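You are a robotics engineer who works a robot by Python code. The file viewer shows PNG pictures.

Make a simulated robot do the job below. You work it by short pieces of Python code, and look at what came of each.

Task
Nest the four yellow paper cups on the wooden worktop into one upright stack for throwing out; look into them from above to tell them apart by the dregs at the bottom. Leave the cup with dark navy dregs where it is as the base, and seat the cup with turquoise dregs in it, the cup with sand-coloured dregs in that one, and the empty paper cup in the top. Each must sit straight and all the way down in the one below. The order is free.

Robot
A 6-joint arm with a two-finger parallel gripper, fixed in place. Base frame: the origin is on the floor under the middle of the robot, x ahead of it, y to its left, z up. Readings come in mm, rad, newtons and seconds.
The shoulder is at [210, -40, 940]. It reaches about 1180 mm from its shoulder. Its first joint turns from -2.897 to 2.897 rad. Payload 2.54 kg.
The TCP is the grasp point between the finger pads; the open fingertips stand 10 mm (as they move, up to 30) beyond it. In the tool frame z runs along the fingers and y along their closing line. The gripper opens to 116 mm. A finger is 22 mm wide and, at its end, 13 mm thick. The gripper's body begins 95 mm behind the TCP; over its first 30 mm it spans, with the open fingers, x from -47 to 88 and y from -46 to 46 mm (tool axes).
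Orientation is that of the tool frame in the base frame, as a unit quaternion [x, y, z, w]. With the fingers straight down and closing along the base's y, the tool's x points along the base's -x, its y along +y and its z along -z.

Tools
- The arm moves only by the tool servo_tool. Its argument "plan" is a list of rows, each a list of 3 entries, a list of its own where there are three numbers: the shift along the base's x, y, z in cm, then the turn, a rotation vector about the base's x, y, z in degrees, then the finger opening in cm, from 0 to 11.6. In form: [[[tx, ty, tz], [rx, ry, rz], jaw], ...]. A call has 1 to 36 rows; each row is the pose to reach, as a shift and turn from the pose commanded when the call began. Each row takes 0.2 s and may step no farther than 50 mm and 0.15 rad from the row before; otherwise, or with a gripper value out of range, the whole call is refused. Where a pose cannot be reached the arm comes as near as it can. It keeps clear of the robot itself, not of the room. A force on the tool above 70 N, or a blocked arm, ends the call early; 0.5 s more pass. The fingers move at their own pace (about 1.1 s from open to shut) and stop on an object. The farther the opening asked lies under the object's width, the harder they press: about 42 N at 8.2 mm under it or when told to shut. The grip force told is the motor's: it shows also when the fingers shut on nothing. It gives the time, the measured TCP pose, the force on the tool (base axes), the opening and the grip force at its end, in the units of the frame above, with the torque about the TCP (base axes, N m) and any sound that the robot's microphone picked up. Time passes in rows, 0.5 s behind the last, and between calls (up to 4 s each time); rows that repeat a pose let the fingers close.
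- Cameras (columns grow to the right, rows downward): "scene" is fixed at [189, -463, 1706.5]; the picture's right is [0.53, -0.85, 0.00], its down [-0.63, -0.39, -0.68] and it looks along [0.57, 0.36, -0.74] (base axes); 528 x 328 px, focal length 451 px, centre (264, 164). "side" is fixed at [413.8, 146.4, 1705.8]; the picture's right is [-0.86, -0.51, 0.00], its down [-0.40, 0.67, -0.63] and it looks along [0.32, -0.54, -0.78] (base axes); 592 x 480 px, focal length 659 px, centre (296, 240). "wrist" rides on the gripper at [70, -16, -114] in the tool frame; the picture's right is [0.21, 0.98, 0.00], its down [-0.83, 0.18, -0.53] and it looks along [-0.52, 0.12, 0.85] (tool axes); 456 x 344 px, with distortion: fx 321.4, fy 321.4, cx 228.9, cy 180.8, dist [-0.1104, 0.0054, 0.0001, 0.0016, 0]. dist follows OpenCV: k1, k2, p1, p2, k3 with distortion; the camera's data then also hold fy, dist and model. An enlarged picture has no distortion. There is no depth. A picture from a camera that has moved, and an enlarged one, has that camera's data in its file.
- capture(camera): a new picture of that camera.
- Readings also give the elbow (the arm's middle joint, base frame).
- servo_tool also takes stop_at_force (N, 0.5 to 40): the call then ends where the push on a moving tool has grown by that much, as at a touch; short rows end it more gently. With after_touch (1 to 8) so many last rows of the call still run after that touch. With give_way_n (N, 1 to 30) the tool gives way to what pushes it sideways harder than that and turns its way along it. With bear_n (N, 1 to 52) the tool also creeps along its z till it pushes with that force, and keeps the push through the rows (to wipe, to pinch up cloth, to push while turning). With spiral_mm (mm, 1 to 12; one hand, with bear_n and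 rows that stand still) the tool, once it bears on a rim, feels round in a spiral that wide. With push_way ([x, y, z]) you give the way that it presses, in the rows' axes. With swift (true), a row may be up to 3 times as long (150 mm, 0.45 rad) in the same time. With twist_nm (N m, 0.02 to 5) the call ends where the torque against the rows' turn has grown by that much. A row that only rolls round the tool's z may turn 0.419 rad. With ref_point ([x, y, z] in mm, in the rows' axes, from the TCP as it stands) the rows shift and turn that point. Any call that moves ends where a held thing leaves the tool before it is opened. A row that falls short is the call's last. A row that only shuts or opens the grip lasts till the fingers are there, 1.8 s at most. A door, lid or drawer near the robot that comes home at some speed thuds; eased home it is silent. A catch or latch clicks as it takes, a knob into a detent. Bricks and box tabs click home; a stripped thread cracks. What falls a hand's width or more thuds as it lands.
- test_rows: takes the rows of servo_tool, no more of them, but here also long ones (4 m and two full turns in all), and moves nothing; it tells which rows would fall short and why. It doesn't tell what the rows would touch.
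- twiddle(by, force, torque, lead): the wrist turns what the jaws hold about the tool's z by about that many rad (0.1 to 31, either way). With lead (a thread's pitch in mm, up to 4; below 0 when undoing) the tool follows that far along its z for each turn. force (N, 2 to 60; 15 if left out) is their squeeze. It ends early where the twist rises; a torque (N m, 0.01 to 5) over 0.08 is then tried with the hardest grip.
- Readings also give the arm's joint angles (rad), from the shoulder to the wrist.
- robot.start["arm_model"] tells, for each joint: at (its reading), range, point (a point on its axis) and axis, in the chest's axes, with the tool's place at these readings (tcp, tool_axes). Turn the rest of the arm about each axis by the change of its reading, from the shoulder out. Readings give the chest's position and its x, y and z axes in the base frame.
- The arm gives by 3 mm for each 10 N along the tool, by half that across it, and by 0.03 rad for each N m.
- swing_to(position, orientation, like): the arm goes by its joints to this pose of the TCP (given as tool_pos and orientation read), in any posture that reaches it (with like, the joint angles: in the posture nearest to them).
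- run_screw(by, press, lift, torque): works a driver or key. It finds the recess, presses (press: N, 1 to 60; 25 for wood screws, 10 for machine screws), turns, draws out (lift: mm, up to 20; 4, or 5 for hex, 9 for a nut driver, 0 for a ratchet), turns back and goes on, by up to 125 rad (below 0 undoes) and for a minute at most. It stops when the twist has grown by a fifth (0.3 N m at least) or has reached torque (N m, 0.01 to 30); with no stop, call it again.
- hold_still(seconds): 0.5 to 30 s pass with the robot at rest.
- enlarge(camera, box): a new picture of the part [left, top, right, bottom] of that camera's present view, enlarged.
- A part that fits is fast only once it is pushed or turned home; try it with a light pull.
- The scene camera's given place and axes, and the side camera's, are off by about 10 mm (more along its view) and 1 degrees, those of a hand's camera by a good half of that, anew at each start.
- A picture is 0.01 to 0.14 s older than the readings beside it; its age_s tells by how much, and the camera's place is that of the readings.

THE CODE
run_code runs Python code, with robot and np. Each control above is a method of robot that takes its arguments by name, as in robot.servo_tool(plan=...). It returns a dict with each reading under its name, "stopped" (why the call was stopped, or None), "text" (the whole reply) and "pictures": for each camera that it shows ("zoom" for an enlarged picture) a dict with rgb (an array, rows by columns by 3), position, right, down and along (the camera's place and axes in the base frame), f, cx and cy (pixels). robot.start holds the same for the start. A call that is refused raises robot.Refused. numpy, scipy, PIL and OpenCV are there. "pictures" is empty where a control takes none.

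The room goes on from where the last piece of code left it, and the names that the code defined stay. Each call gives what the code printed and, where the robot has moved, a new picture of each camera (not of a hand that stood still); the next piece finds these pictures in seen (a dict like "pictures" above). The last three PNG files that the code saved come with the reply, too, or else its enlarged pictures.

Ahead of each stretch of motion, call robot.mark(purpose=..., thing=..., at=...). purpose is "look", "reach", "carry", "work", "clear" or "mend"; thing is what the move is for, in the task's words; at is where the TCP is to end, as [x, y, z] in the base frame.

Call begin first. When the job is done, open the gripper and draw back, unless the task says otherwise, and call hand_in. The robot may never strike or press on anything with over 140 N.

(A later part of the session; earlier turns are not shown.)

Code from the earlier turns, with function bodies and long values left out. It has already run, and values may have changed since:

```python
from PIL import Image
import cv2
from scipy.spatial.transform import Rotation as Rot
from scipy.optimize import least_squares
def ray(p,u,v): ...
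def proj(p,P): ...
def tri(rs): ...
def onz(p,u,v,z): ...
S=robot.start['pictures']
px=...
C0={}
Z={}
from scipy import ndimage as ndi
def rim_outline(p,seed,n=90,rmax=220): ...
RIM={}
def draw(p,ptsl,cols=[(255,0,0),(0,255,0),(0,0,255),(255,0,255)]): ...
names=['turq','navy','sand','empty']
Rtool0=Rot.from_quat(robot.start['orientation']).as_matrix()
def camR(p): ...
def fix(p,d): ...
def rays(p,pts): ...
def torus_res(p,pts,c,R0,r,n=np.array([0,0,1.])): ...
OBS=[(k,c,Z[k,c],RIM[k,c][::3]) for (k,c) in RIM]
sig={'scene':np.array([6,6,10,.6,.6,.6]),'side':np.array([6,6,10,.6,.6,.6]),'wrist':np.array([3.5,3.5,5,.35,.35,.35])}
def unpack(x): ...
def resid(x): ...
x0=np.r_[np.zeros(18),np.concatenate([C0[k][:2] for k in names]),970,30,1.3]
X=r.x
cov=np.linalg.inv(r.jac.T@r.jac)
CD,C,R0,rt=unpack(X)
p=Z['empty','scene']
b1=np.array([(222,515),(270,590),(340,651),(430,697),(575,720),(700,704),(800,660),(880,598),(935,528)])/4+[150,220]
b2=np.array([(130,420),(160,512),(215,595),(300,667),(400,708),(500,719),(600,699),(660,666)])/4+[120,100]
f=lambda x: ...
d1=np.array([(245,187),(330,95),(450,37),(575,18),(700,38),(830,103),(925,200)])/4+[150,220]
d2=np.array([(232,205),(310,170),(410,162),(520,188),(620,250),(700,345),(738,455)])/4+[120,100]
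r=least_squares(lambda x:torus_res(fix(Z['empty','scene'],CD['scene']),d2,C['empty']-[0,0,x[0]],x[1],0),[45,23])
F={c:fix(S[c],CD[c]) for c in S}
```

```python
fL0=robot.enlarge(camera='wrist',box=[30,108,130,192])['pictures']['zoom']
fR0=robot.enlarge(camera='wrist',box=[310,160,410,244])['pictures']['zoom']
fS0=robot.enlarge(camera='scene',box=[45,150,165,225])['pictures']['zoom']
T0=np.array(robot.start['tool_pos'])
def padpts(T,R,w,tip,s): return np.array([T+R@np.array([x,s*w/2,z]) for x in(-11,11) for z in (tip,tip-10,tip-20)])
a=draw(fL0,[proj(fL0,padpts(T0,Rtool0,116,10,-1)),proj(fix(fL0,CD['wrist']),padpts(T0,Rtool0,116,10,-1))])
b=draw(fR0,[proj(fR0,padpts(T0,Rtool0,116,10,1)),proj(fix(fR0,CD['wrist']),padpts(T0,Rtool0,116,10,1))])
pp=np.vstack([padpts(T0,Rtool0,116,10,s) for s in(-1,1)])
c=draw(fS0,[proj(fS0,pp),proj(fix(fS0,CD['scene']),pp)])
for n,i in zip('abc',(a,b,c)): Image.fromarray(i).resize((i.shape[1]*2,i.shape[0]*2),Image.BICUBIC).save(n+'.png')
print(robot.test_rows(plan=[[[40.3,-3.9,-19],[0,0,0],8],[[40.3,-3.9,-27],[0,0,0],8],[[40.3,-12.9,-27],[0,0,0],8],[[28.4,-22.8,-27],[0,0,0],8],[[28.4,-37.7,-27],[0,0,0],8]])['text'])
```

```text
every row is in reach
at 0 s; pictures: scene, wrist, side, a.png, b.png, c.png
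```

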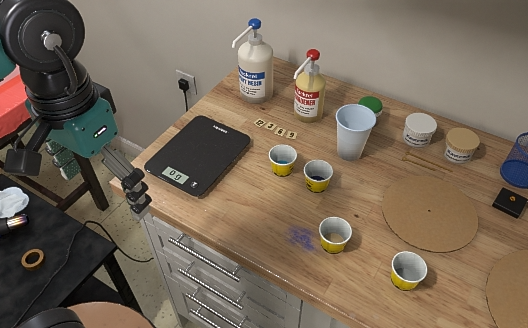

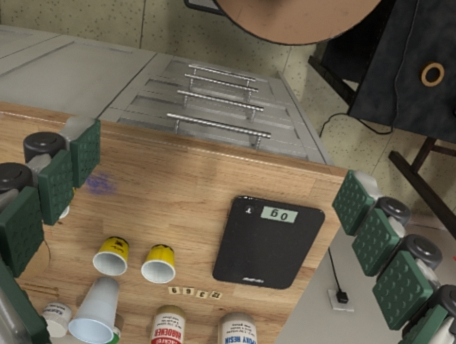

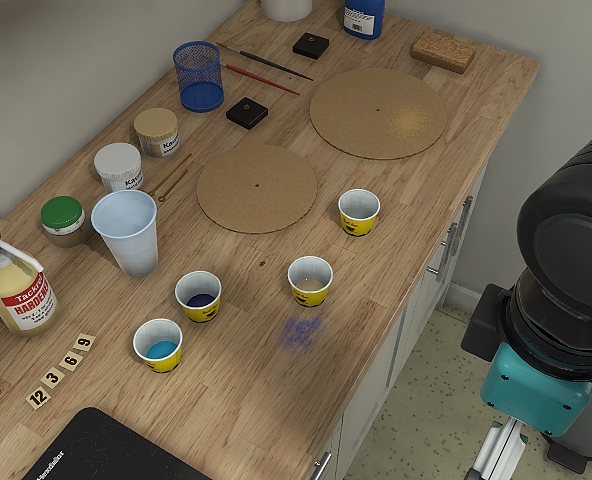

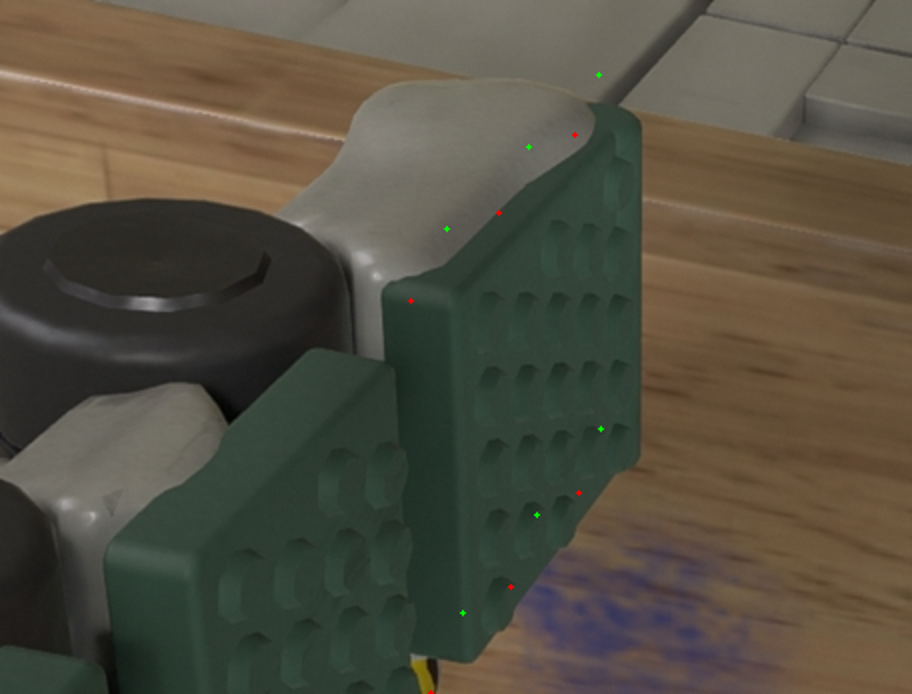

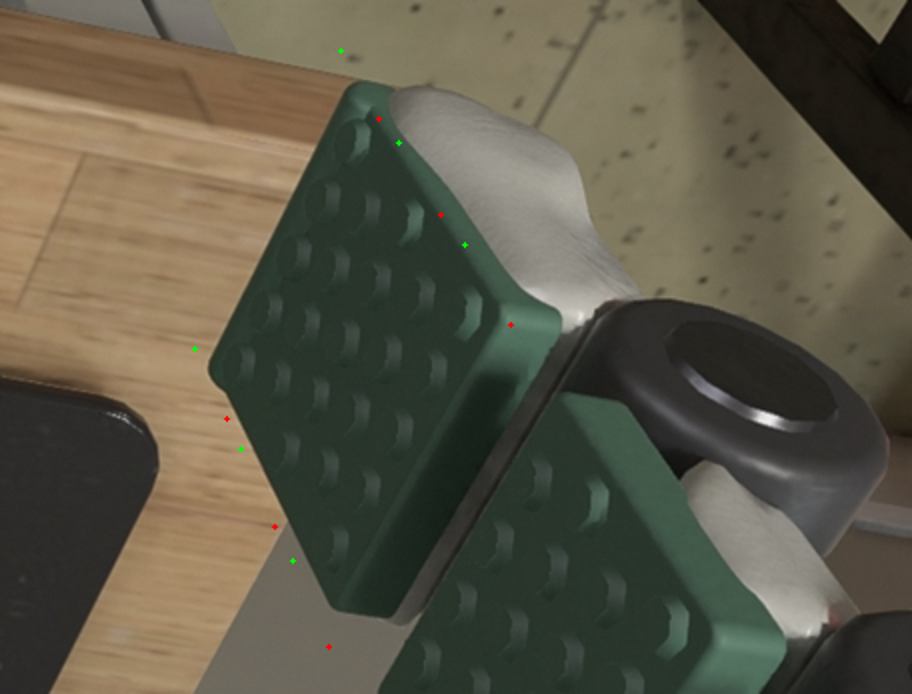

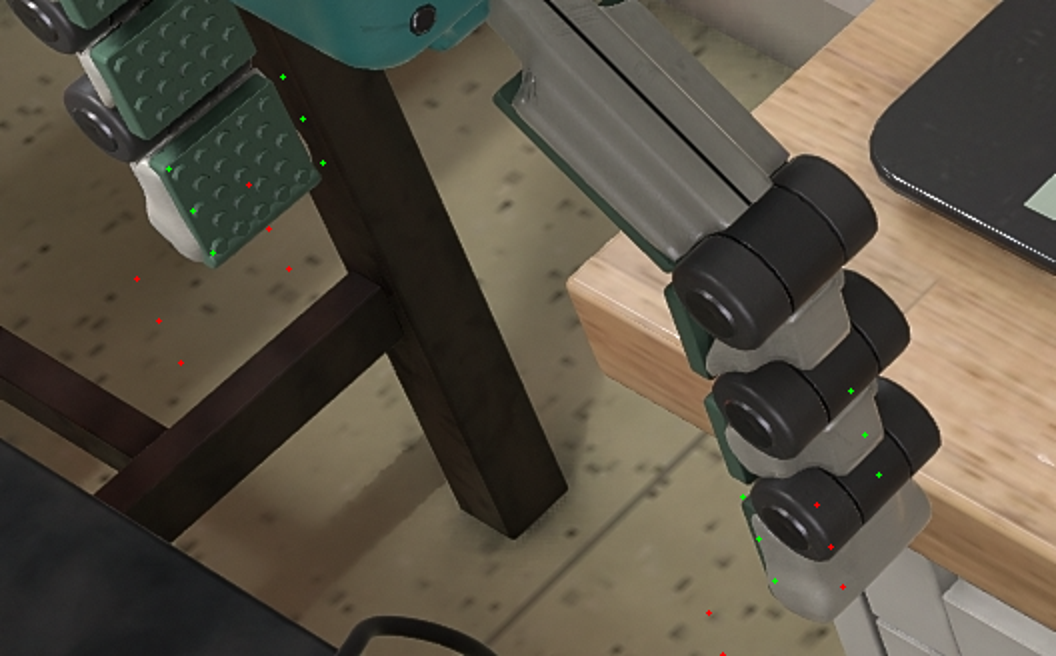

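```python
PAD=[('wrist',fL0,-1,np.array([(643,113),(641,463),(455,298),(475,668)])/2),
     ('wrist',fR0,1,np.array([(350,82),(205,372),(505,315),(333,610)])/2),
     ('scene',fS0,1,np.array([(213,270),(323,180),(158,168),(273,78)])/2)]
def ptres(p,pts,P):
    o,D=rays(p,pts); V=P-o
    E=V-D*(V*D).sum(1)[:,None]
    return np.r_[E@p['right'],E@p['down']]
def resid(x):
    cd,C,R0,r=unpack(x); out=[cd[c]/sig[c] for c in cd]+[[(r-1.3)/0.2]]
    for k,c,p,pts in OBS: out.append(torus_res(fix(p,cd[c]),pts,C[k],R0,r)/0.25)
    tip,L,hw,hx=x[29:33]
    out.append([(tip-10)/1.0,(L-22)/5,(hw-58.3)/0.7,(hx-11)/0.5])
    for c,p,s,pts in PAD:
        P=np.array([T0+Rtool0@np.array([xx,s*hw,zz]) for zz in(tip,tip-L) for xx in (hx,-hx)])
        out.append(ptres(fix(p,cd[c]),pts,P)/(0.5 if c=='wrist' else 1.2))
    return np.concatenate(out)
r=least_squares(resid,np.r_[X[:29],10,22,58,11]); X=r.x; cov=np.linalg.inv(r.jac.T@r.jac)
CD,C,R0,rt=unpack(X); print(CD,C,R0,rt,X[29:],r.cost); print(np.sqrt(np.diag(cov)))

cmd=T0.copy(); jaw=116.
def path_rows(wps,jaw_to=None,step=35,blend=0,jaw_span=(0,1),n=None):
    pts=[cmd]+[np.array(w,float) for w in wps]
    dense=[pts[0]]
    for i in range(1,len(pts)-1):
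        a,b,c=pts[i-1:i+2]; la,lc=np.linalg.norm(b-a),np.linalg.norm(c-b)
        ra=min(blend,la*(0.5 if i>1 else 0.9)); rc=min(blend,lc*(0.5 if i<len(pts)-2 else 0.9))
        p0=b+(a-b)/la*ra; p2=b+(c-b)/lc*rc
        for t in np.linspace(0,1,15): dense.append((1-t)**2*p0+2*t*(1-t)*b+t*t*p2)
    dense.append(pts[-1]); dense=np.array(dense)
    s=np.r_[0,np.cumsum(np.linalg.norm(np.diff(dense,axis=0),axis=1))]
    if n is None: n=max(2,int(np.ceil(1.5*s[-1]/step)))
    t=np.arange(1,n+1)/n; u=3*t**2-2*t**3
    P=np.stack([np.interp(u*s[-1],s,dense[:,j]) for j in range(3)],1)
    jt=jaw if jaw_to is None else jaw_to
    J=jaw+(jt-jaw)*np.clip((t-jaw_span[0])/(jaw_span[1]-jaw_span[0]),0,1)
    return P,J
def run(P,J,**kw):
    global cmd,jaw,last
    plan=[[[float(v) for v in (p-cmd)/10],[0,0,0],float(j)/10] for p,j in zip(P,J)]
    last=robot.servo_tool(plan=plan,**kw)
    cmd=np.array(P[-1],float) if not last['stopped'] else np.array(last['tool_pos'],float)
    jaw=float(J[-1]); print(last['text']); return last
tgt=np.r_[C['turq'][:2],C['turq'][2]+65]
if np.linalg.norm(C['turq']-[787.5,-130,957])<15:
    robot.mark(purpose='reach',thing='cup with turquoise dregs',at=[float(v) for v in C['turq']+[0,0,18]])
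    run(*path_rows([tgt+[-10,0,70],tgt],jaw_to=78,step=46,blend=110))
```

```text
{'scene': array([-0.05,  8.06,  1.81, -0.77, -0.46,  0.29]), 'side': array([-1.88,  3.11,  0.63, -0.11,  0.26,  0.66]), 'wrist': array([-1.8 ,  1.55, -5.47, -0.35,  0.32,  0.05])} {'turq': array([ 787.08, -131.9 ,  959.09]), 'navy': array([ 786.89, -221.32,  959.09]), 'sand': array([ 667.48, -320.21,  959.09]), 'empty': array([ 667.09, -469.46,  959.09])} 30.026144921930825 1.4587340749427544 [10.03 23.06 57.95 10.83] 24.13393664658933
[2.86 1.49 5.65 0.1  0.15 0.14 3.35 2.36 4.84 0.11 0.14 0.15 0.52 0.65 1.65 0.12 0.17 0.13 5.78 1.45 5.75 1.82 4.3  2.59 4.34 4.28 5.5  0.41 0.13
 0.97 0.58 0.58 0.2 ]
time_s: 4.2
tool_pos: [784.6, -130.3, 1023.4]
orientation: [0.001, 1.0, -0.002, 0.0]
ft_force: [0.6, -0.5, -0.4]
ft_torque: [-0.02, 0.0, 0.01]
gripper_width: 78.3
grasp_force: 0.1
joint angles: [0.154, 0.227, 0.0, 1.836, -0.003, 1.569, -0.152]
elbow: [310.0, -56.5, 1373.5]
joints allow a turn about the tool's z of: [3.142, -2.793]
chest position: [211.1, -0.4, 940.4]
chest axes: [[1.0, 0.0, -0.0008], [0.0, 1.0, 0.0005], [0.0008, -0.0005, 1.0]]
at 4 s; pictures: scene, wrist, side
```

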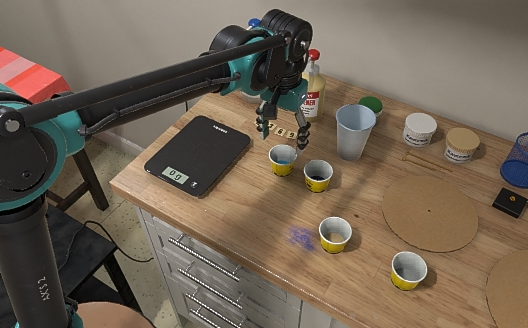

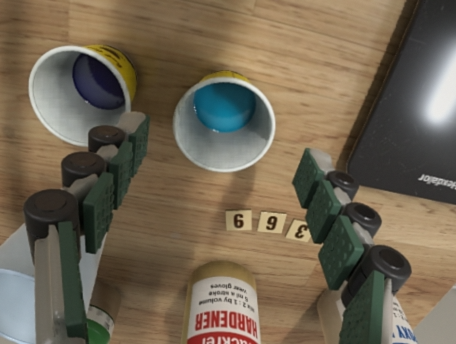

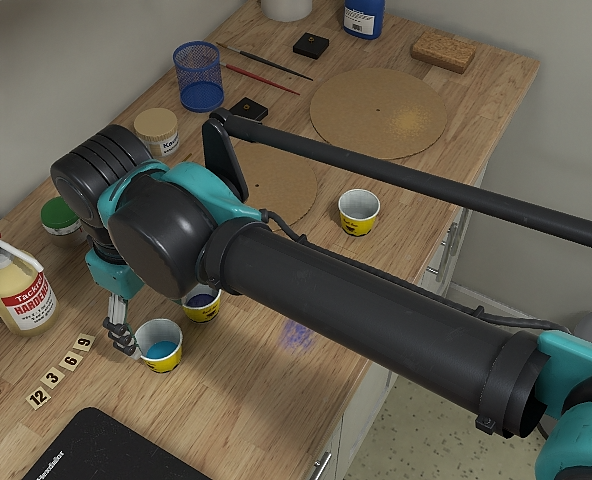

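```python
e=robot.enlarge(camera='wrist',box=[150,62,300,180]); print(e.keys()); W1t=e['pictures']['zoom']
W1n=robot.enlarge(camera='wrist',box=[10,35,165,155])['pictures']['zoom']
fL1=robot.enlarge(camera='wrist',box=[85,100,185,184])['pictures']['zoom']
fR1=robot.enlarge(camera='wrist',box=[265,135,365,219])['pictures']['zoom']
fS1=robot.enlarge(camera='scene',box=[240,115,340,177])['pictures']['zoom']
fD1=robot.enlarge(camera='side',box=[95,300,195,381])['pictures']['zoom']
T1=np.array(last['tool_pos']);R1=Rot.from_quat(last['orientation']).as_matrix()
print(W1t['position'],seen['wrist']['position'],last['pictures'].keys(), R1.T@(W1t['position']-T1),Rtool0.T@(fL0['position']-T0))
def circ(c,R,n=90,nrm=None):
    t=np.linspace(0,2*np.pi,n,endpoint=False); return c+R*np.stack([np.cos(t),np.sin(t),0*t],1)
a=np.hstack([draw(p,[proj(fix(p,CD['wrist']),circ(C[k],R0+rt))]) for p,k in((W1t,'turq'),(W1n,'navy'))])
Image.fromarray(a).save('a.png')
b=np.hstack([fL1['rgb'],fR1['rgb']]);Image.fromarray(b).resize((b.shape[1]*2,b.shape[0]*2),Image.BICUBIC).save('b.png');print(b.shape)
c=fS1['rgb'];Image.fromarray(c).resize((c.shape[1]*2,c.shape[0]*2),Image.BICUBIC).save('c.png')
```

```text
dict_keys(['stopped', 'text', '2.87 times; it has an f, cx and cy of its own', 'pictures'])
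[ 714.2 -144.  1138.4] [ 714.2 -144.  1138.4] dict_keys([]) [  70.37  -14.3  -114.94] [  71.6   -12.67 -113.53]
(347, 912, 3)
at 4 s; pictures: a.png, b.png, c.png
```

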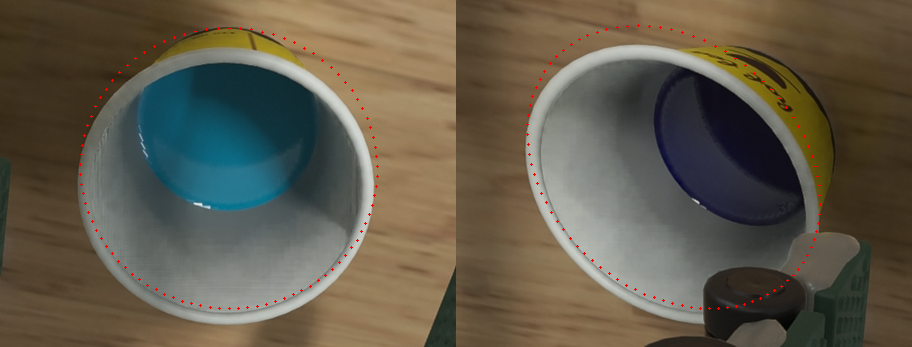

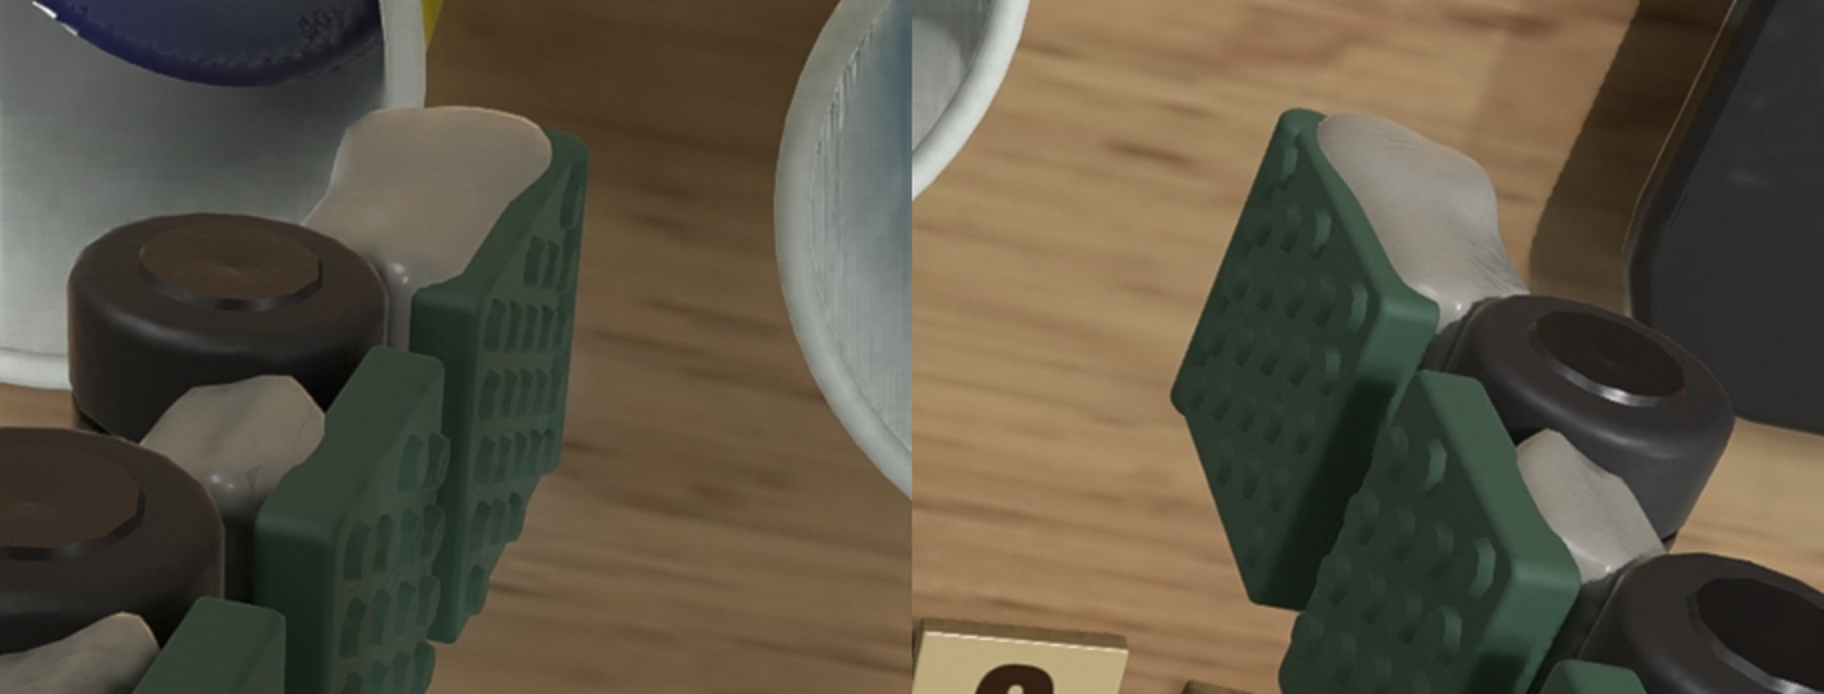

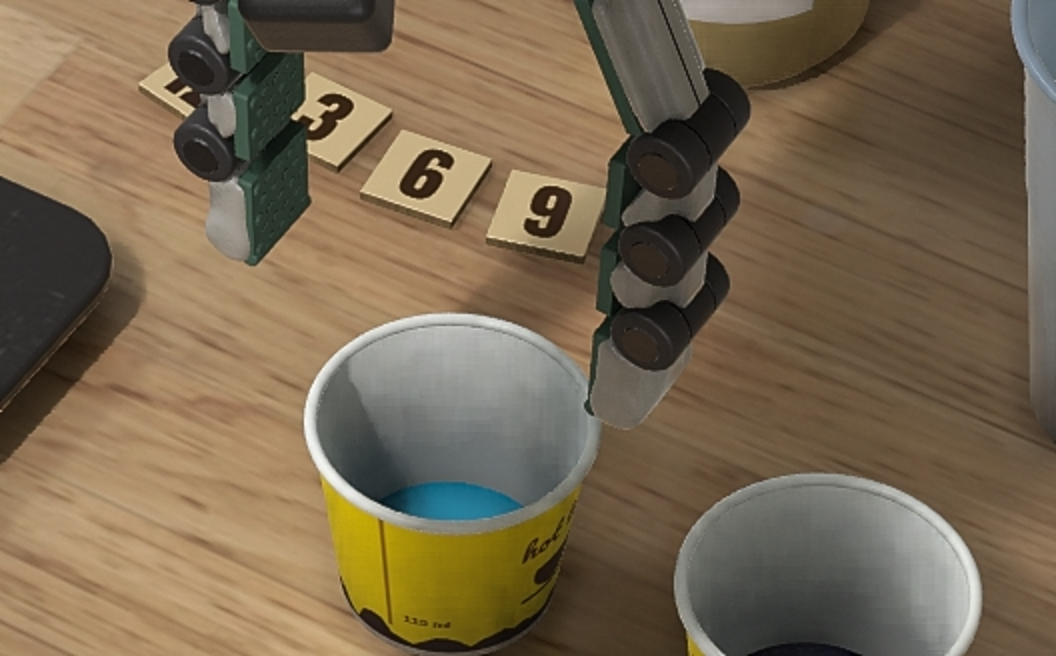

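```python
def edge_refine(p,pred,w=8,keep=None,ch=2,minstep=0.4):
    g=ndi.gaussian_filter(p['rgb'][...,ch].astype(float),0.8)
    t=np.roll(pred,-1,0)-np.roll(pred,1,0); nr=np.stack([t[:,1],-t[:,0]],1); nr/=np.linalg.norm(nr,axis=1)[:,None]
    if ((pred-pred.mean(0))*nr).sum()<0: nr=-nr
    s=np.arange(-w,w+.01,0.25); out=[]
    for q,nn in zip(pred,nr):
        if keep and not keep(q): continue
        L=q-0.5+s[:,None]*nn
        if L.min()<0 or L[:,0].max()>g.shape[1]-1 or L[:,1].max()>g.shape[0]-1: continue
        d=ndi.gaussian_filter1d(ndi.map_coordinates(g,[L[:,1],L[:,0]],order=1),2,order=1); i=d.argmin()
        if -d[i]>minstep and 0<i<len(s)-1: out.append(L[i]+0.5)
    return np.array(out)
def ell(pts,n=60):
    (x,y),(a,b),ang=cv2.fitEllipse(np.array(pts,np.float32))
    t=np.linspace(0,2*np.pi,n,endpoint=False); ca,sa=np.cos(np.radians(ang)),np.sin(np.radians(ang))
    return (np.array([[ca,-sa],[sa,ca]])@np.array([a/2*np.cos(t),b/2*np.sin(t)])).T+[x,y]
r1t=edge_refine(W1t,ell([(80,190),(228,48),(375,190),(228,323),(125,84),(330,85),(330,286),(125,286)]),6)
r1n=edge_refine(W1n,ell([(70,150),(180,44),(300,100),(363,220),(240,323),(120,262),(100,78)]),6,keep=lambda q:not(q[0]>235 and q[1]>222))
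Image.fromarray(np.hstack([draw(W1t,[r1t]),draw(W1n,[r1n])])).save('a.png')
Mpos=np.array([70,-16,-114.])
MR=Rot.from_matrix([Rtool0.T@camR(fL0),R1.T@camR(W1t)]).mean().as_matrix(); print(MR.T)
ST=[dict(T=T0,R=Rtool0,cam=fL0,w=116.),dict(T=T1,R=R1,cam=W1t,w=78.3)]
RO=[(k,c,p,pts,0) for k,c,p,pts in OBS]+[('turq','wrist',W1t,r1t,1),('navy','wrist',W1n,r1n,1)]
PD=[(c,p,s,pts,0,[0,1,2,3]) for c,p,s,pts in PAD]+[
 ('wrist',fL1,-1,np.array([(589,142),(558,472),(472,297),(457,645)])/2,1,[0,1,2,3]),
 ('wrist',fR1,1,np.array([(372,108),(256,402),(473,290),(340,603)])/2,1,[0,1,2,3]),
 ('scene',fS1,1,np.array([(254,268),(311,202),(249,181),(307,122)])/2,1,[0,1,2,3]),
 ('scene',fS1,-1,np.array([(585,408)])/2,1,[0])]
def wcam(p,T,R,d):
    q=dict(p); q['position']=T+R@Mpos; q['right'],q['down'],q['along']=(R@MR).T
    return fix(q,d)
def stations(x):
    return [(s['T']+x[33+8*i:36+8*i],Rot.from_rotvec(np.radians(x[36+8*i:39+8*i])).as_matrix()@s['R'],x[39+8*i],x[40+8*i]) for i,s in enumerate(ST)]
def resid(x,parts=False):
    cd,C,R0,r=unpack(x); out=[cd[c]/sig[c] for c in cd]+[[(r-1.3)/0.2]]
    _,L,dw,hx=x[29:33]; st=stations(x)
    out.append([x[29],(st[0][2]-10)/1.0,(L-22)/5,(dw-0.2)/0.5,(hx-11)/0.5])
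    for s,(T,R,tip,ww) in zip(ST,st):
        out+= [(T-s['T'])/0.9,np.degrees(Rot.from_matrix(R@s['R'].T).as_rotvec())/0.2,(T+R@Mpos-s['cam']['position'])/0.9,np.degrees(Rot.from_matrix(R@MR@camR(s['cam']).T).as_rotvec())/0.15,[ww/0.2]]
    cam=lambda c,p,i: wcam(p,st[i][0],st[i][1],cd[c]) if c=='wrist' else fix(p,cd[c])
    for k,c,p,pts,i in RO: out.append(torus_res(cam(c,p,i),pts,C[k],R0,r)/0.25)
    for c,p,s,pts,i,idx in PD:
        T,R,tip,ww=st[i]
        P=np.array([T+R@np.array([xx,s*(ST[i]['w']/2+dw+ww),zz]) for zz in(tip,tip-L) for xx in (hx,-hx)])[idx]
        out.append(ptres(cam(c,p,i),pts,P)/(0.3 if c=='wrist' else 0.8))
    return out if parts else np.concatenate(out)
x0=np.r_[X[:29],0,23,0,11,[0]*6,10,0,[0]*6,18,0]
r=least_squares(resid,x0,loss='soft_l1',f_scale=2); X2=r.x; cov=np.linalg.inv(r.jac.T@r.jac)
CD,C,R0,rt=unpack(X2); print(CD,C,R0,rt,X2[29:],r.cost,sep='\n'); print(np.sqrt(np.diag(cov)))
print([round(float(np.sqrt(np.mean(np.square(o)))),2) for o in resid(X2,True)])
print(stations(X2)[1],cmd)
```

```text
[[ 0.22  0.98  0.  ]
 [-0.83  0.18 -0.53]
 [-0.52  0.11  0.85]]
{'scene': array([-0.5 ,  7.43,  0.2 , -0.72, -0.48,  0.22]), 'side': array([-3.11,  3.23, -2.95, -0.12,  0.19,  0.63]), 'wrist': array([ 1.59,  0.55, -5.61, -0.34,  0.35, -0.01])}
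{'turq': array([ 789.23, -129.75,  958.36]), 'navy': array([ 789.13, -219.54,  958.36]), 'sand': array([ 669.27, -318.99,  958.36]), 'empty': array([ 669.03, -468.83,  958.36])}
30.146503932307915
1.4798788978008517
[ 0.   22.86  0.1  10.89 -0.35  1.82  0.18 -0.05 -0.15  0.03 10.04 -0.07 -0.41  0.7   0.18 -0.    0.01 -0.02 24.86  0.05]
53.07614522891442
[2.08 1.46 2.17 0.08 0.12 0.1  1.78 2.07 1.9  0.11 0.12 0.11 0.35 0.63 1.18 0.13 0.12 0.09 0.86 0.7  0.89 0.75 0.84 0.85 1.06 1.11 1.45 0.16 0.13
 1.   0.32 0.3  0.11 0.67 0.81 0.6  0.1  0.11 0.09 0.97 0.18 0.63 0.67 0.62 0.09 0.1  0.1  1.03 0.17]
[0.79, 0.56, 0.76, 0.9, 0.15, 1.19, 0.47, 1.16, 0.48, 0.35, 0.54, 0.07, 0.78, 0.25, 0.27, 0.36, 0.12, 0.51, 0.28, 0.16, 0.61, 0.21, 0.16, 0.26, 0.13, 0.18, 0.26, 1.05, 1.06, 0.56, 1.61, 1.29, 0.67, 0.19]
(array([ 784.19, -129.6 , 1023.58]), array([[-1.,  0., -0.],
       [ 0.,  1., -0.],
       [ 0., -0., -1.]]), np.float64(24.86227545306656), np.float64(0.05419442991350099)) [ 787.08 -131.9  1024.09]
at 4 s; pictures: a.png
```

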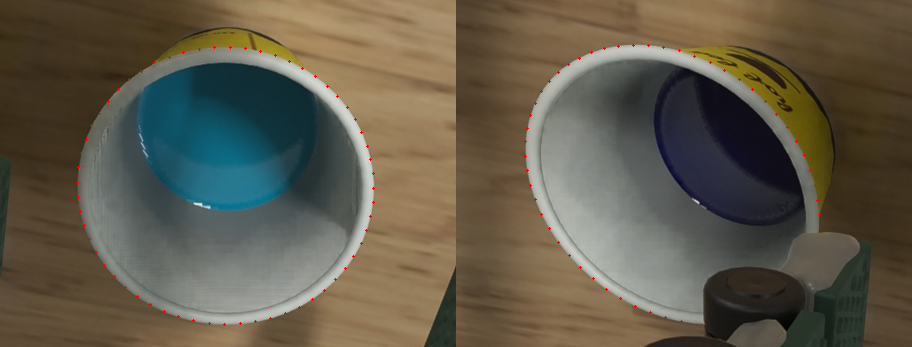

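```python
off=cmd-stations(X2)[1][0]; print(off)
zg=C['turq'][2]+23
g=np.r_[C['turq'][:2],zg]
robot.mark(purpose='reach',thing='cup with turquoise dregs',at=[float(v) for v in g])
P,J=path_rows([g+off+[0,0,20],g+off],blend=15,n=5)
P=np.vstack([P,P[-1]]);J=np.r_[J,61.8]
run(P,J)
def shot(boxes):
    out=[]
    for n,(c,b) in zip('abc',boxes):
        p=robot.enlarge(camera=c,box=b)['pictures']['zoom']; out.append(p); i=p['rgb']
        Image.fromarray(i).resize((i.shape[1]*2,i.shape[0]*2),Image.BICUBIC).save(n+'.png')
    return out
sh=shot([('wrist',[110,70,340,244]),('scene',[250,130,350,192]),('side',[110,290,210,381])])
```

```text
[ 2.89 -2.31  0.51]
time_s: 6.4
tool_pos: [790.8, -130.4, 982.5]
orientation: [0.001, 1.0, -0.002, 0.0]
ft_force: [-0.2, -0.2, 0.0]
ft_torque: [-0.01, -0.02, 0.02]
gripper_width: 62.2
grasp_force: 0.1
joint angles: [0.152, 0.267, 0.0, 1.936, -0.003, 1.571, -0.15]
elbow: [325.5, -58.4, 1372.5]
joints allow a turn about the tool's z of: [3.142, -2.793]
chest position: [211.1, -0.4, 940.4]
chest axes: [[1.0, 0.0, -0.0009], [0.0, 1.0, 0.0005], [0.0009, -0.0005, 1.0]]
at 6 s; pictures: scene, wrist, side, a.png, b.png, c.png
```

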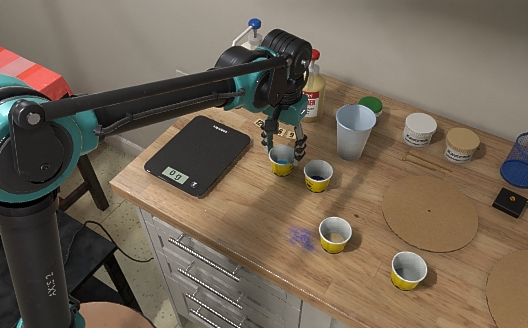

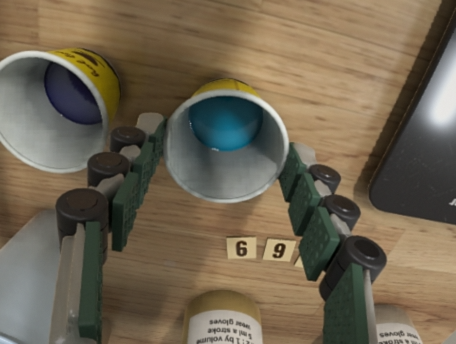

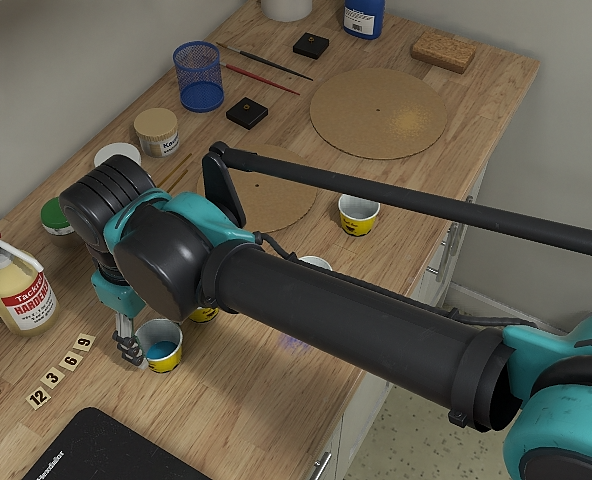

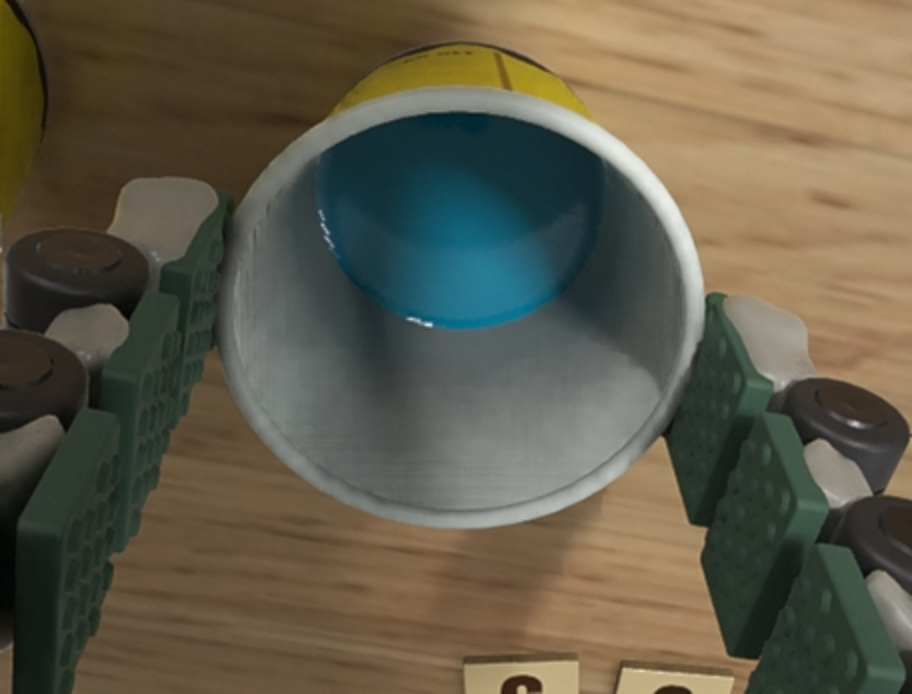

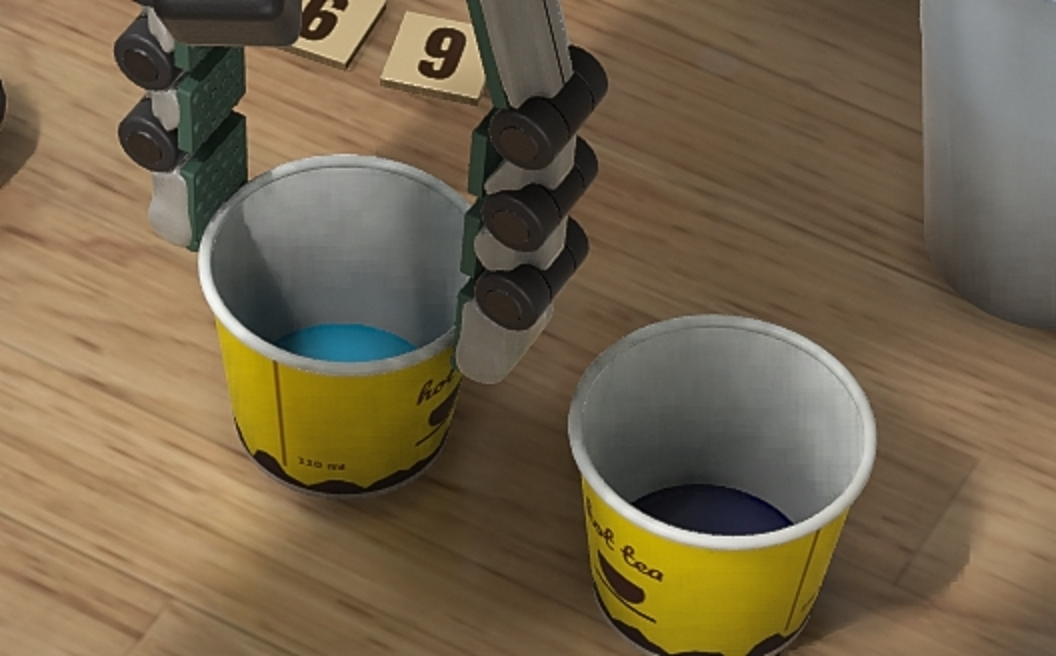

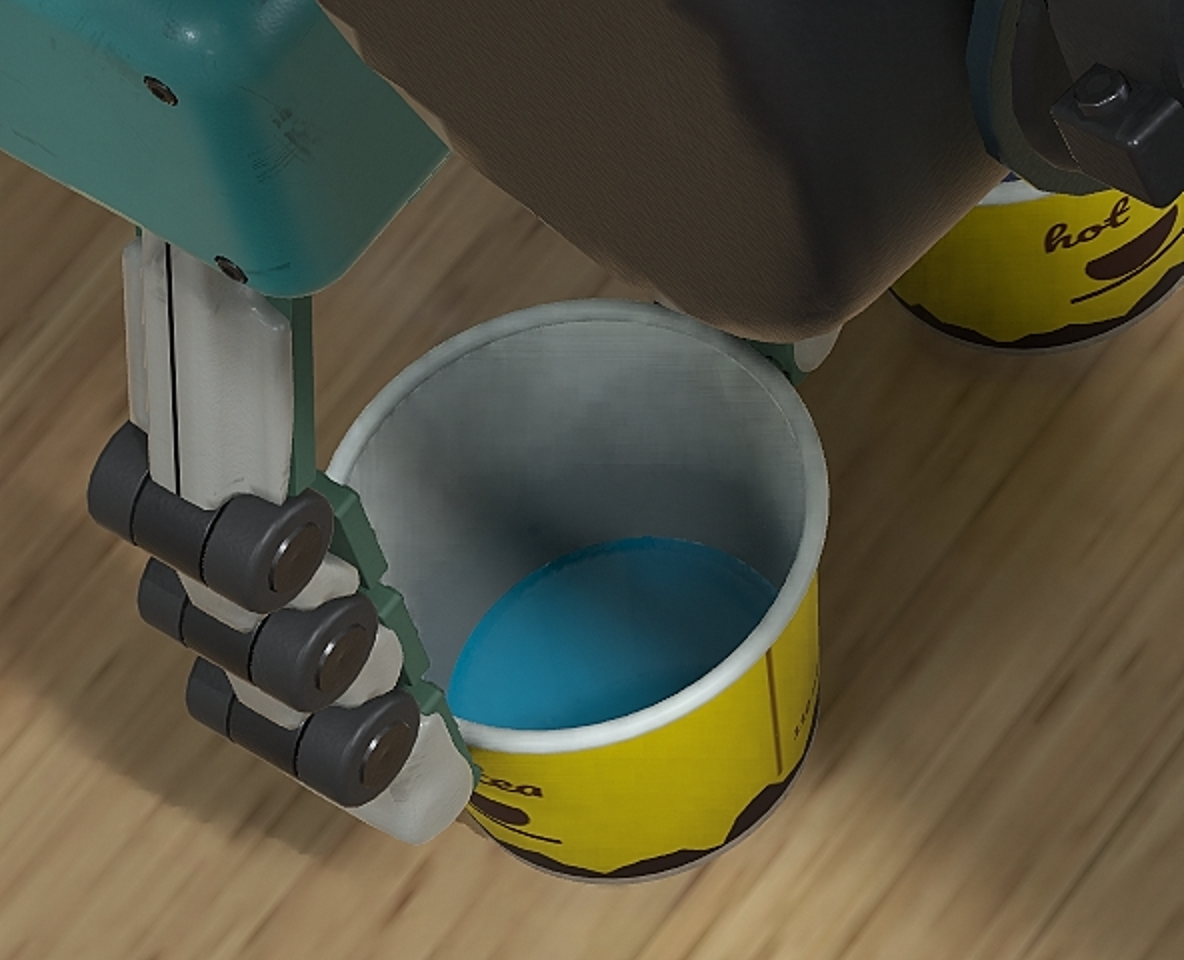

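```python
W2=sh[0]; W2n=robot.enlarge(camera='wrist',box=[0,40,170,180])['pictures']['zoom']
T2=np.array(last['tool_pos']);R2=Rot.from_quat(last['orientation']).as_matrix()
r2t=edge_refine(W2,ell(np.array([(218,305),(460,86),(704,305),(460,527),(290,150),(632,150),(632,462),(290,462)])/2),5)
pr=proj(fix(W2n,CD['wrist']),circ(C['navy'],R0+rt,60))
r2n=edge_refine(W2n,pr,9,keep=lambda q:not(q[0]>pr[:,0].mean()+50 and q[1]>pr[:,1].mean()+30))
ST.append(dict(T=T2,R=R2,cam=W2,w=62.2))
RO+=[('turq','wrist',W2,r2t,2),('navy','wrist',W2n,r2n,2)]
PD+=[('scene',sh[1],1,np.array([(193,253),(187,166),(245,111)])/2,2,[0,2,3]),
('wrist',W2,1,np.array([(707,292),(755,381),(692,524)])/2,2,[0,2,3]),('wrist',W2,-1,np.array([(234,194),(191,268)])/2,2,[0,2])]
r=least_squares(resid,np.r_[X2,[0]*6,28,0],loss='soft_l1',f_scale=2); X3=r.x
CD,C,R0,rt=unpack(X3); print(CD,C,R0,rt,X3[29:],r.cost,sep='\n')
print([round(float(np.sqrt(np.mean(np.square(o)))),2) for o in resid(X3,True)])
print(stations(X3)[1][0],stations(X3)[2],cmd)
Image.fromarray(np.hstack([draw(W2,[r2t]),draw(W2n,[r2n])])).save('a.png')
Image.fromarray(draw(sh[2],[proj(fix(sh[2],CD['side']),circ(C['turq'],R0+rt,60))])).save('b.png')
# wall radius from silhouette
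p=fix(Z['sand','side'],CD['side']); sil=np.array([(123,152),(160,315),(195,447),(1047,178),(1005,330),(963,468)])/4+[150,220]
o,D=rays(p,sil)
def f(x):
    out=[]
    for d in D:
        zz=np.linspace(-70,20,400); Pp=o+d*((C['sand'][2]+zz-o[2])/d[2])[:,None]
        out.append((np.linalg.norm(Pp[:,:2]-C['sand'][:2],axis=1)-(x[0]+x[1]*zz)).min())
    return out
print(least_squares(f,[29,0.12]).x*[1,100])
```

```text
{'scene': array([-0.54,  7.34,  0.89, -0.7 , -0.48,  0.23]), 'side': array([-3.43,  2.98, -2.7 , -0.13,  0.2 ,  0.63]), 'wrist': array([ 1.19,  0.83, -5.89, -0.26,  0.47,  0.02])}
{'turq': array([ 789.16, -129.59,  958.95]), 'navy': array([ 789.03, -219.32,  958.95]), 'sand': array([ 669.27, -318.65,  958.95]), 'empty': array([ 669.  , -468.31,  958.95])}
30.044418998008737
1.5362160231113042
[ 0.   23.09  0.33 10.84 -0.06  1.62  0.38 -0.09 -0.25  0.02 10.06 -0.16 -0.26  0.94  0.41 -0.05 -0.01 -0.05 24.96 -0.05 -1.31  0.87  0.28  0.18
  0.06 -0.03 27.75  0.27]
140.28365269469174
[0.78, 0.57, 0.8, 1.18, 0.21, 1.07, 0.78, 1.25, 0.87, 0.82, 0.68, 0.21, 0.51, 0.45, 0.26, 1.03, 0.55, 1.21, 0.33, 1.34, 0.34, 0.13, 0.5, 0.28, 0.18, 0.59, 0.22, 0.16, 0.27, 0.13, 0.23, 0.29, 1.9, 0.29, 1.07, 1.03, 0.5, 1.69, 1.32, 0.6, 0.18, 1.22, 1.82, 1.28]
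[ 784.34 -129.36 1023.81] (array([ 789.49, -129.53,  982.78]), array([[-1.,  0., -0.],
       [ 0.,  1., -0.],
       [ 0., -0., -1.]]), np.float64(27.750835603216487), np.float64(0.2675254883181103)) [ 792.12 -132.06  981.86]
[29.98 12.55]
at 6 s; pictures: a.png, b.png
```

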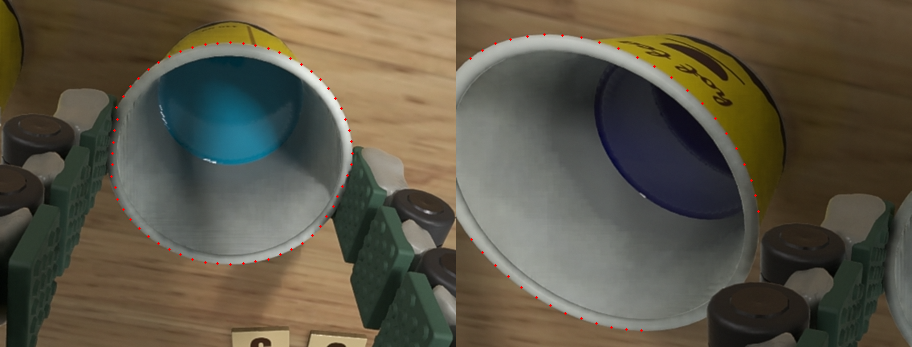

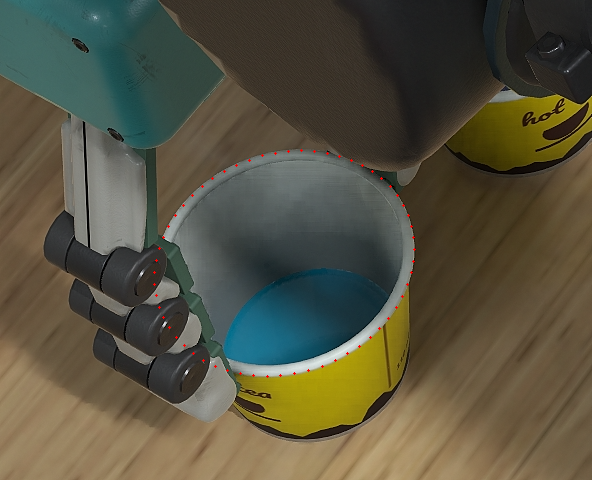

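```python
def zbox(k,c):
    u,w=px[k][c]; hw,hh={'scene':(44,27.3),'side':(49.3,40)}[c]; w+={'scene':5,'side':7}[c]
    return [u-hw,w-hh,u+hw,w+hh]
for n,c in zip('ab',['side','scene']):
    p=robot.enlarge(camera=c,box=zbox('turq',c))['pictures']['zoom']
    def hp(i):
        g=np.log(i[...,2].astype(float)+20); return np.clip(ndi.gaussian_gradient_magnitude(g,0.8)*1800,0,255)
    A,B=hp(Z['turq',c]['rgb']),hp(p['rgb'])
    i=np.dstack([A,B,B]).astype(np.uint8)
    Image.fromarray(i).resize((i.shape[1]*2,i.shape[0]*2),Image.BICUBIC).save(n+'.png')
def fit_rim(p,pts,c0,tilt=True):
    def f(x):
        n=np.array([x[3],x[4],1.]) if tilt else np.array([0,0,1.]); n/=np.linalg.norm(n)
        return torus_res(p,pts,x[:3],R0,rt,n)
    r=least_squares(f,np.r_[c0,0,0] if tilt else np.array(c0,float),loss='soft_l1',f_scale=0.1,x_scale=[1,1,1,.02,.02] if tilt else 1)
    return r.x[:3],np.degrees(r.x[3:]),np.median(np.abs(r.fun))
st=stations(X3)
print(fit_rim(wcam(W2,*st[2][:2],CD['wrist']),r2t,C['turq']))
print(fit_rim(wcam(W1t,*st[1][:2],CD['wrist']),r1t,C['turq']))
```

```text
(array([ 789.41, -129.48,  958.28]), array([-1.09, -0.13]), np.float64(0.11107013911350239))
(array([ 789.04, -129.65,  959.33]), array([ 0.42, -0.26]), np.float64(0.02525682446929378))
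at 6 s; pictures: a.png, b.png
```

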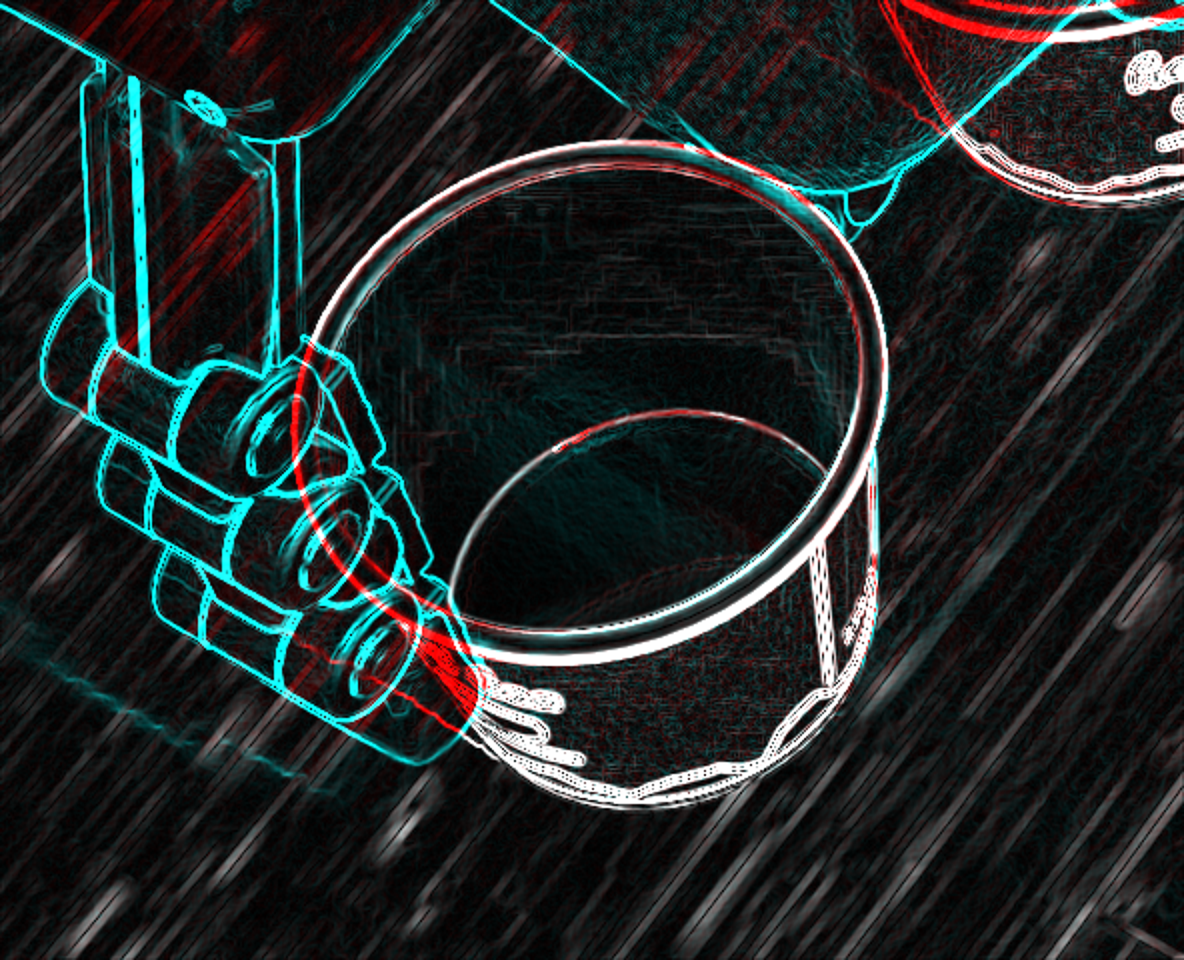

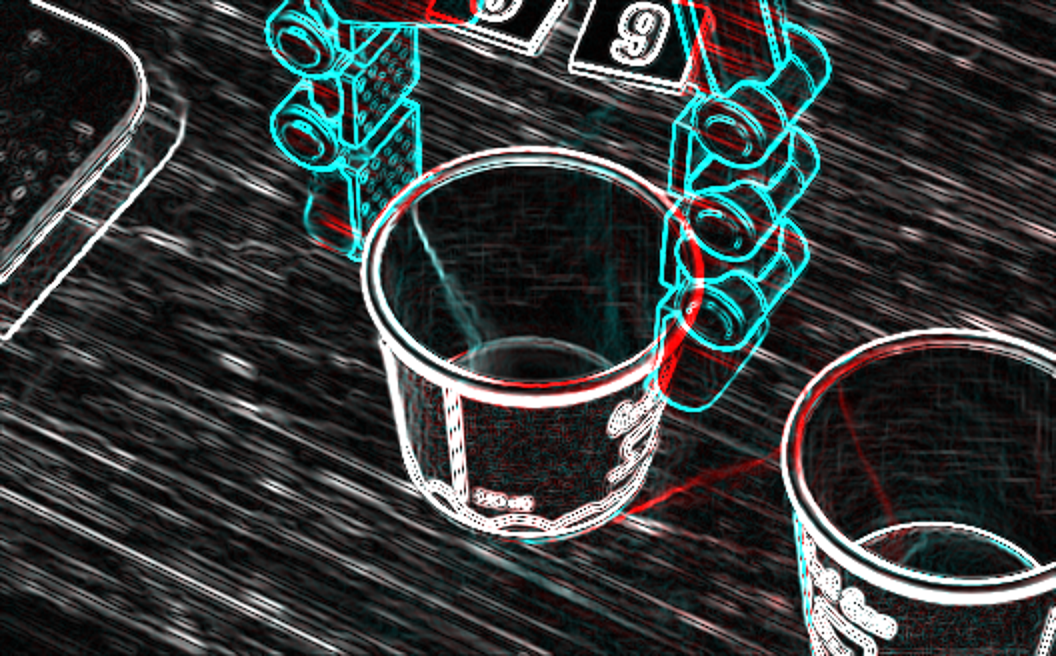

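```python
run([cmd.copy()],[58.7])
sh=shot([('wrist',[110,70,340,244]),('scene',[250,130,350,192])])
```

```text
time_s: 7.1
tool_pos: [791.7, -129.4, 983.5]
orientation: [0.001, 1.0, -0.001, -0.001]
ft_force: [0.2, -0.1, 0.7]
mean force: [-0.17, -0.23, 0.51]
ft_torque: [0.0, -0.03, -0.03]
gripper_width: 59.5
grasp_force: 1.6
joint angles: [0.15, 0.269, 0.0, 1.932, -0.003, 1.571, -0.148]
elbow: [326.4, -59.7, 1367.3]
joints allow a turn about the tool's z of: [3.142, -2.793]
chest position: [211.1, -0.4, 940.4]
chest axes: [[1.0, 0.0, -0.0008], [0.0, 1.0, 0.0005], [0.0008, -0.0005, 1.0]]
at 7 s; pictures: scene, wrist, side, a.png, b.png
```

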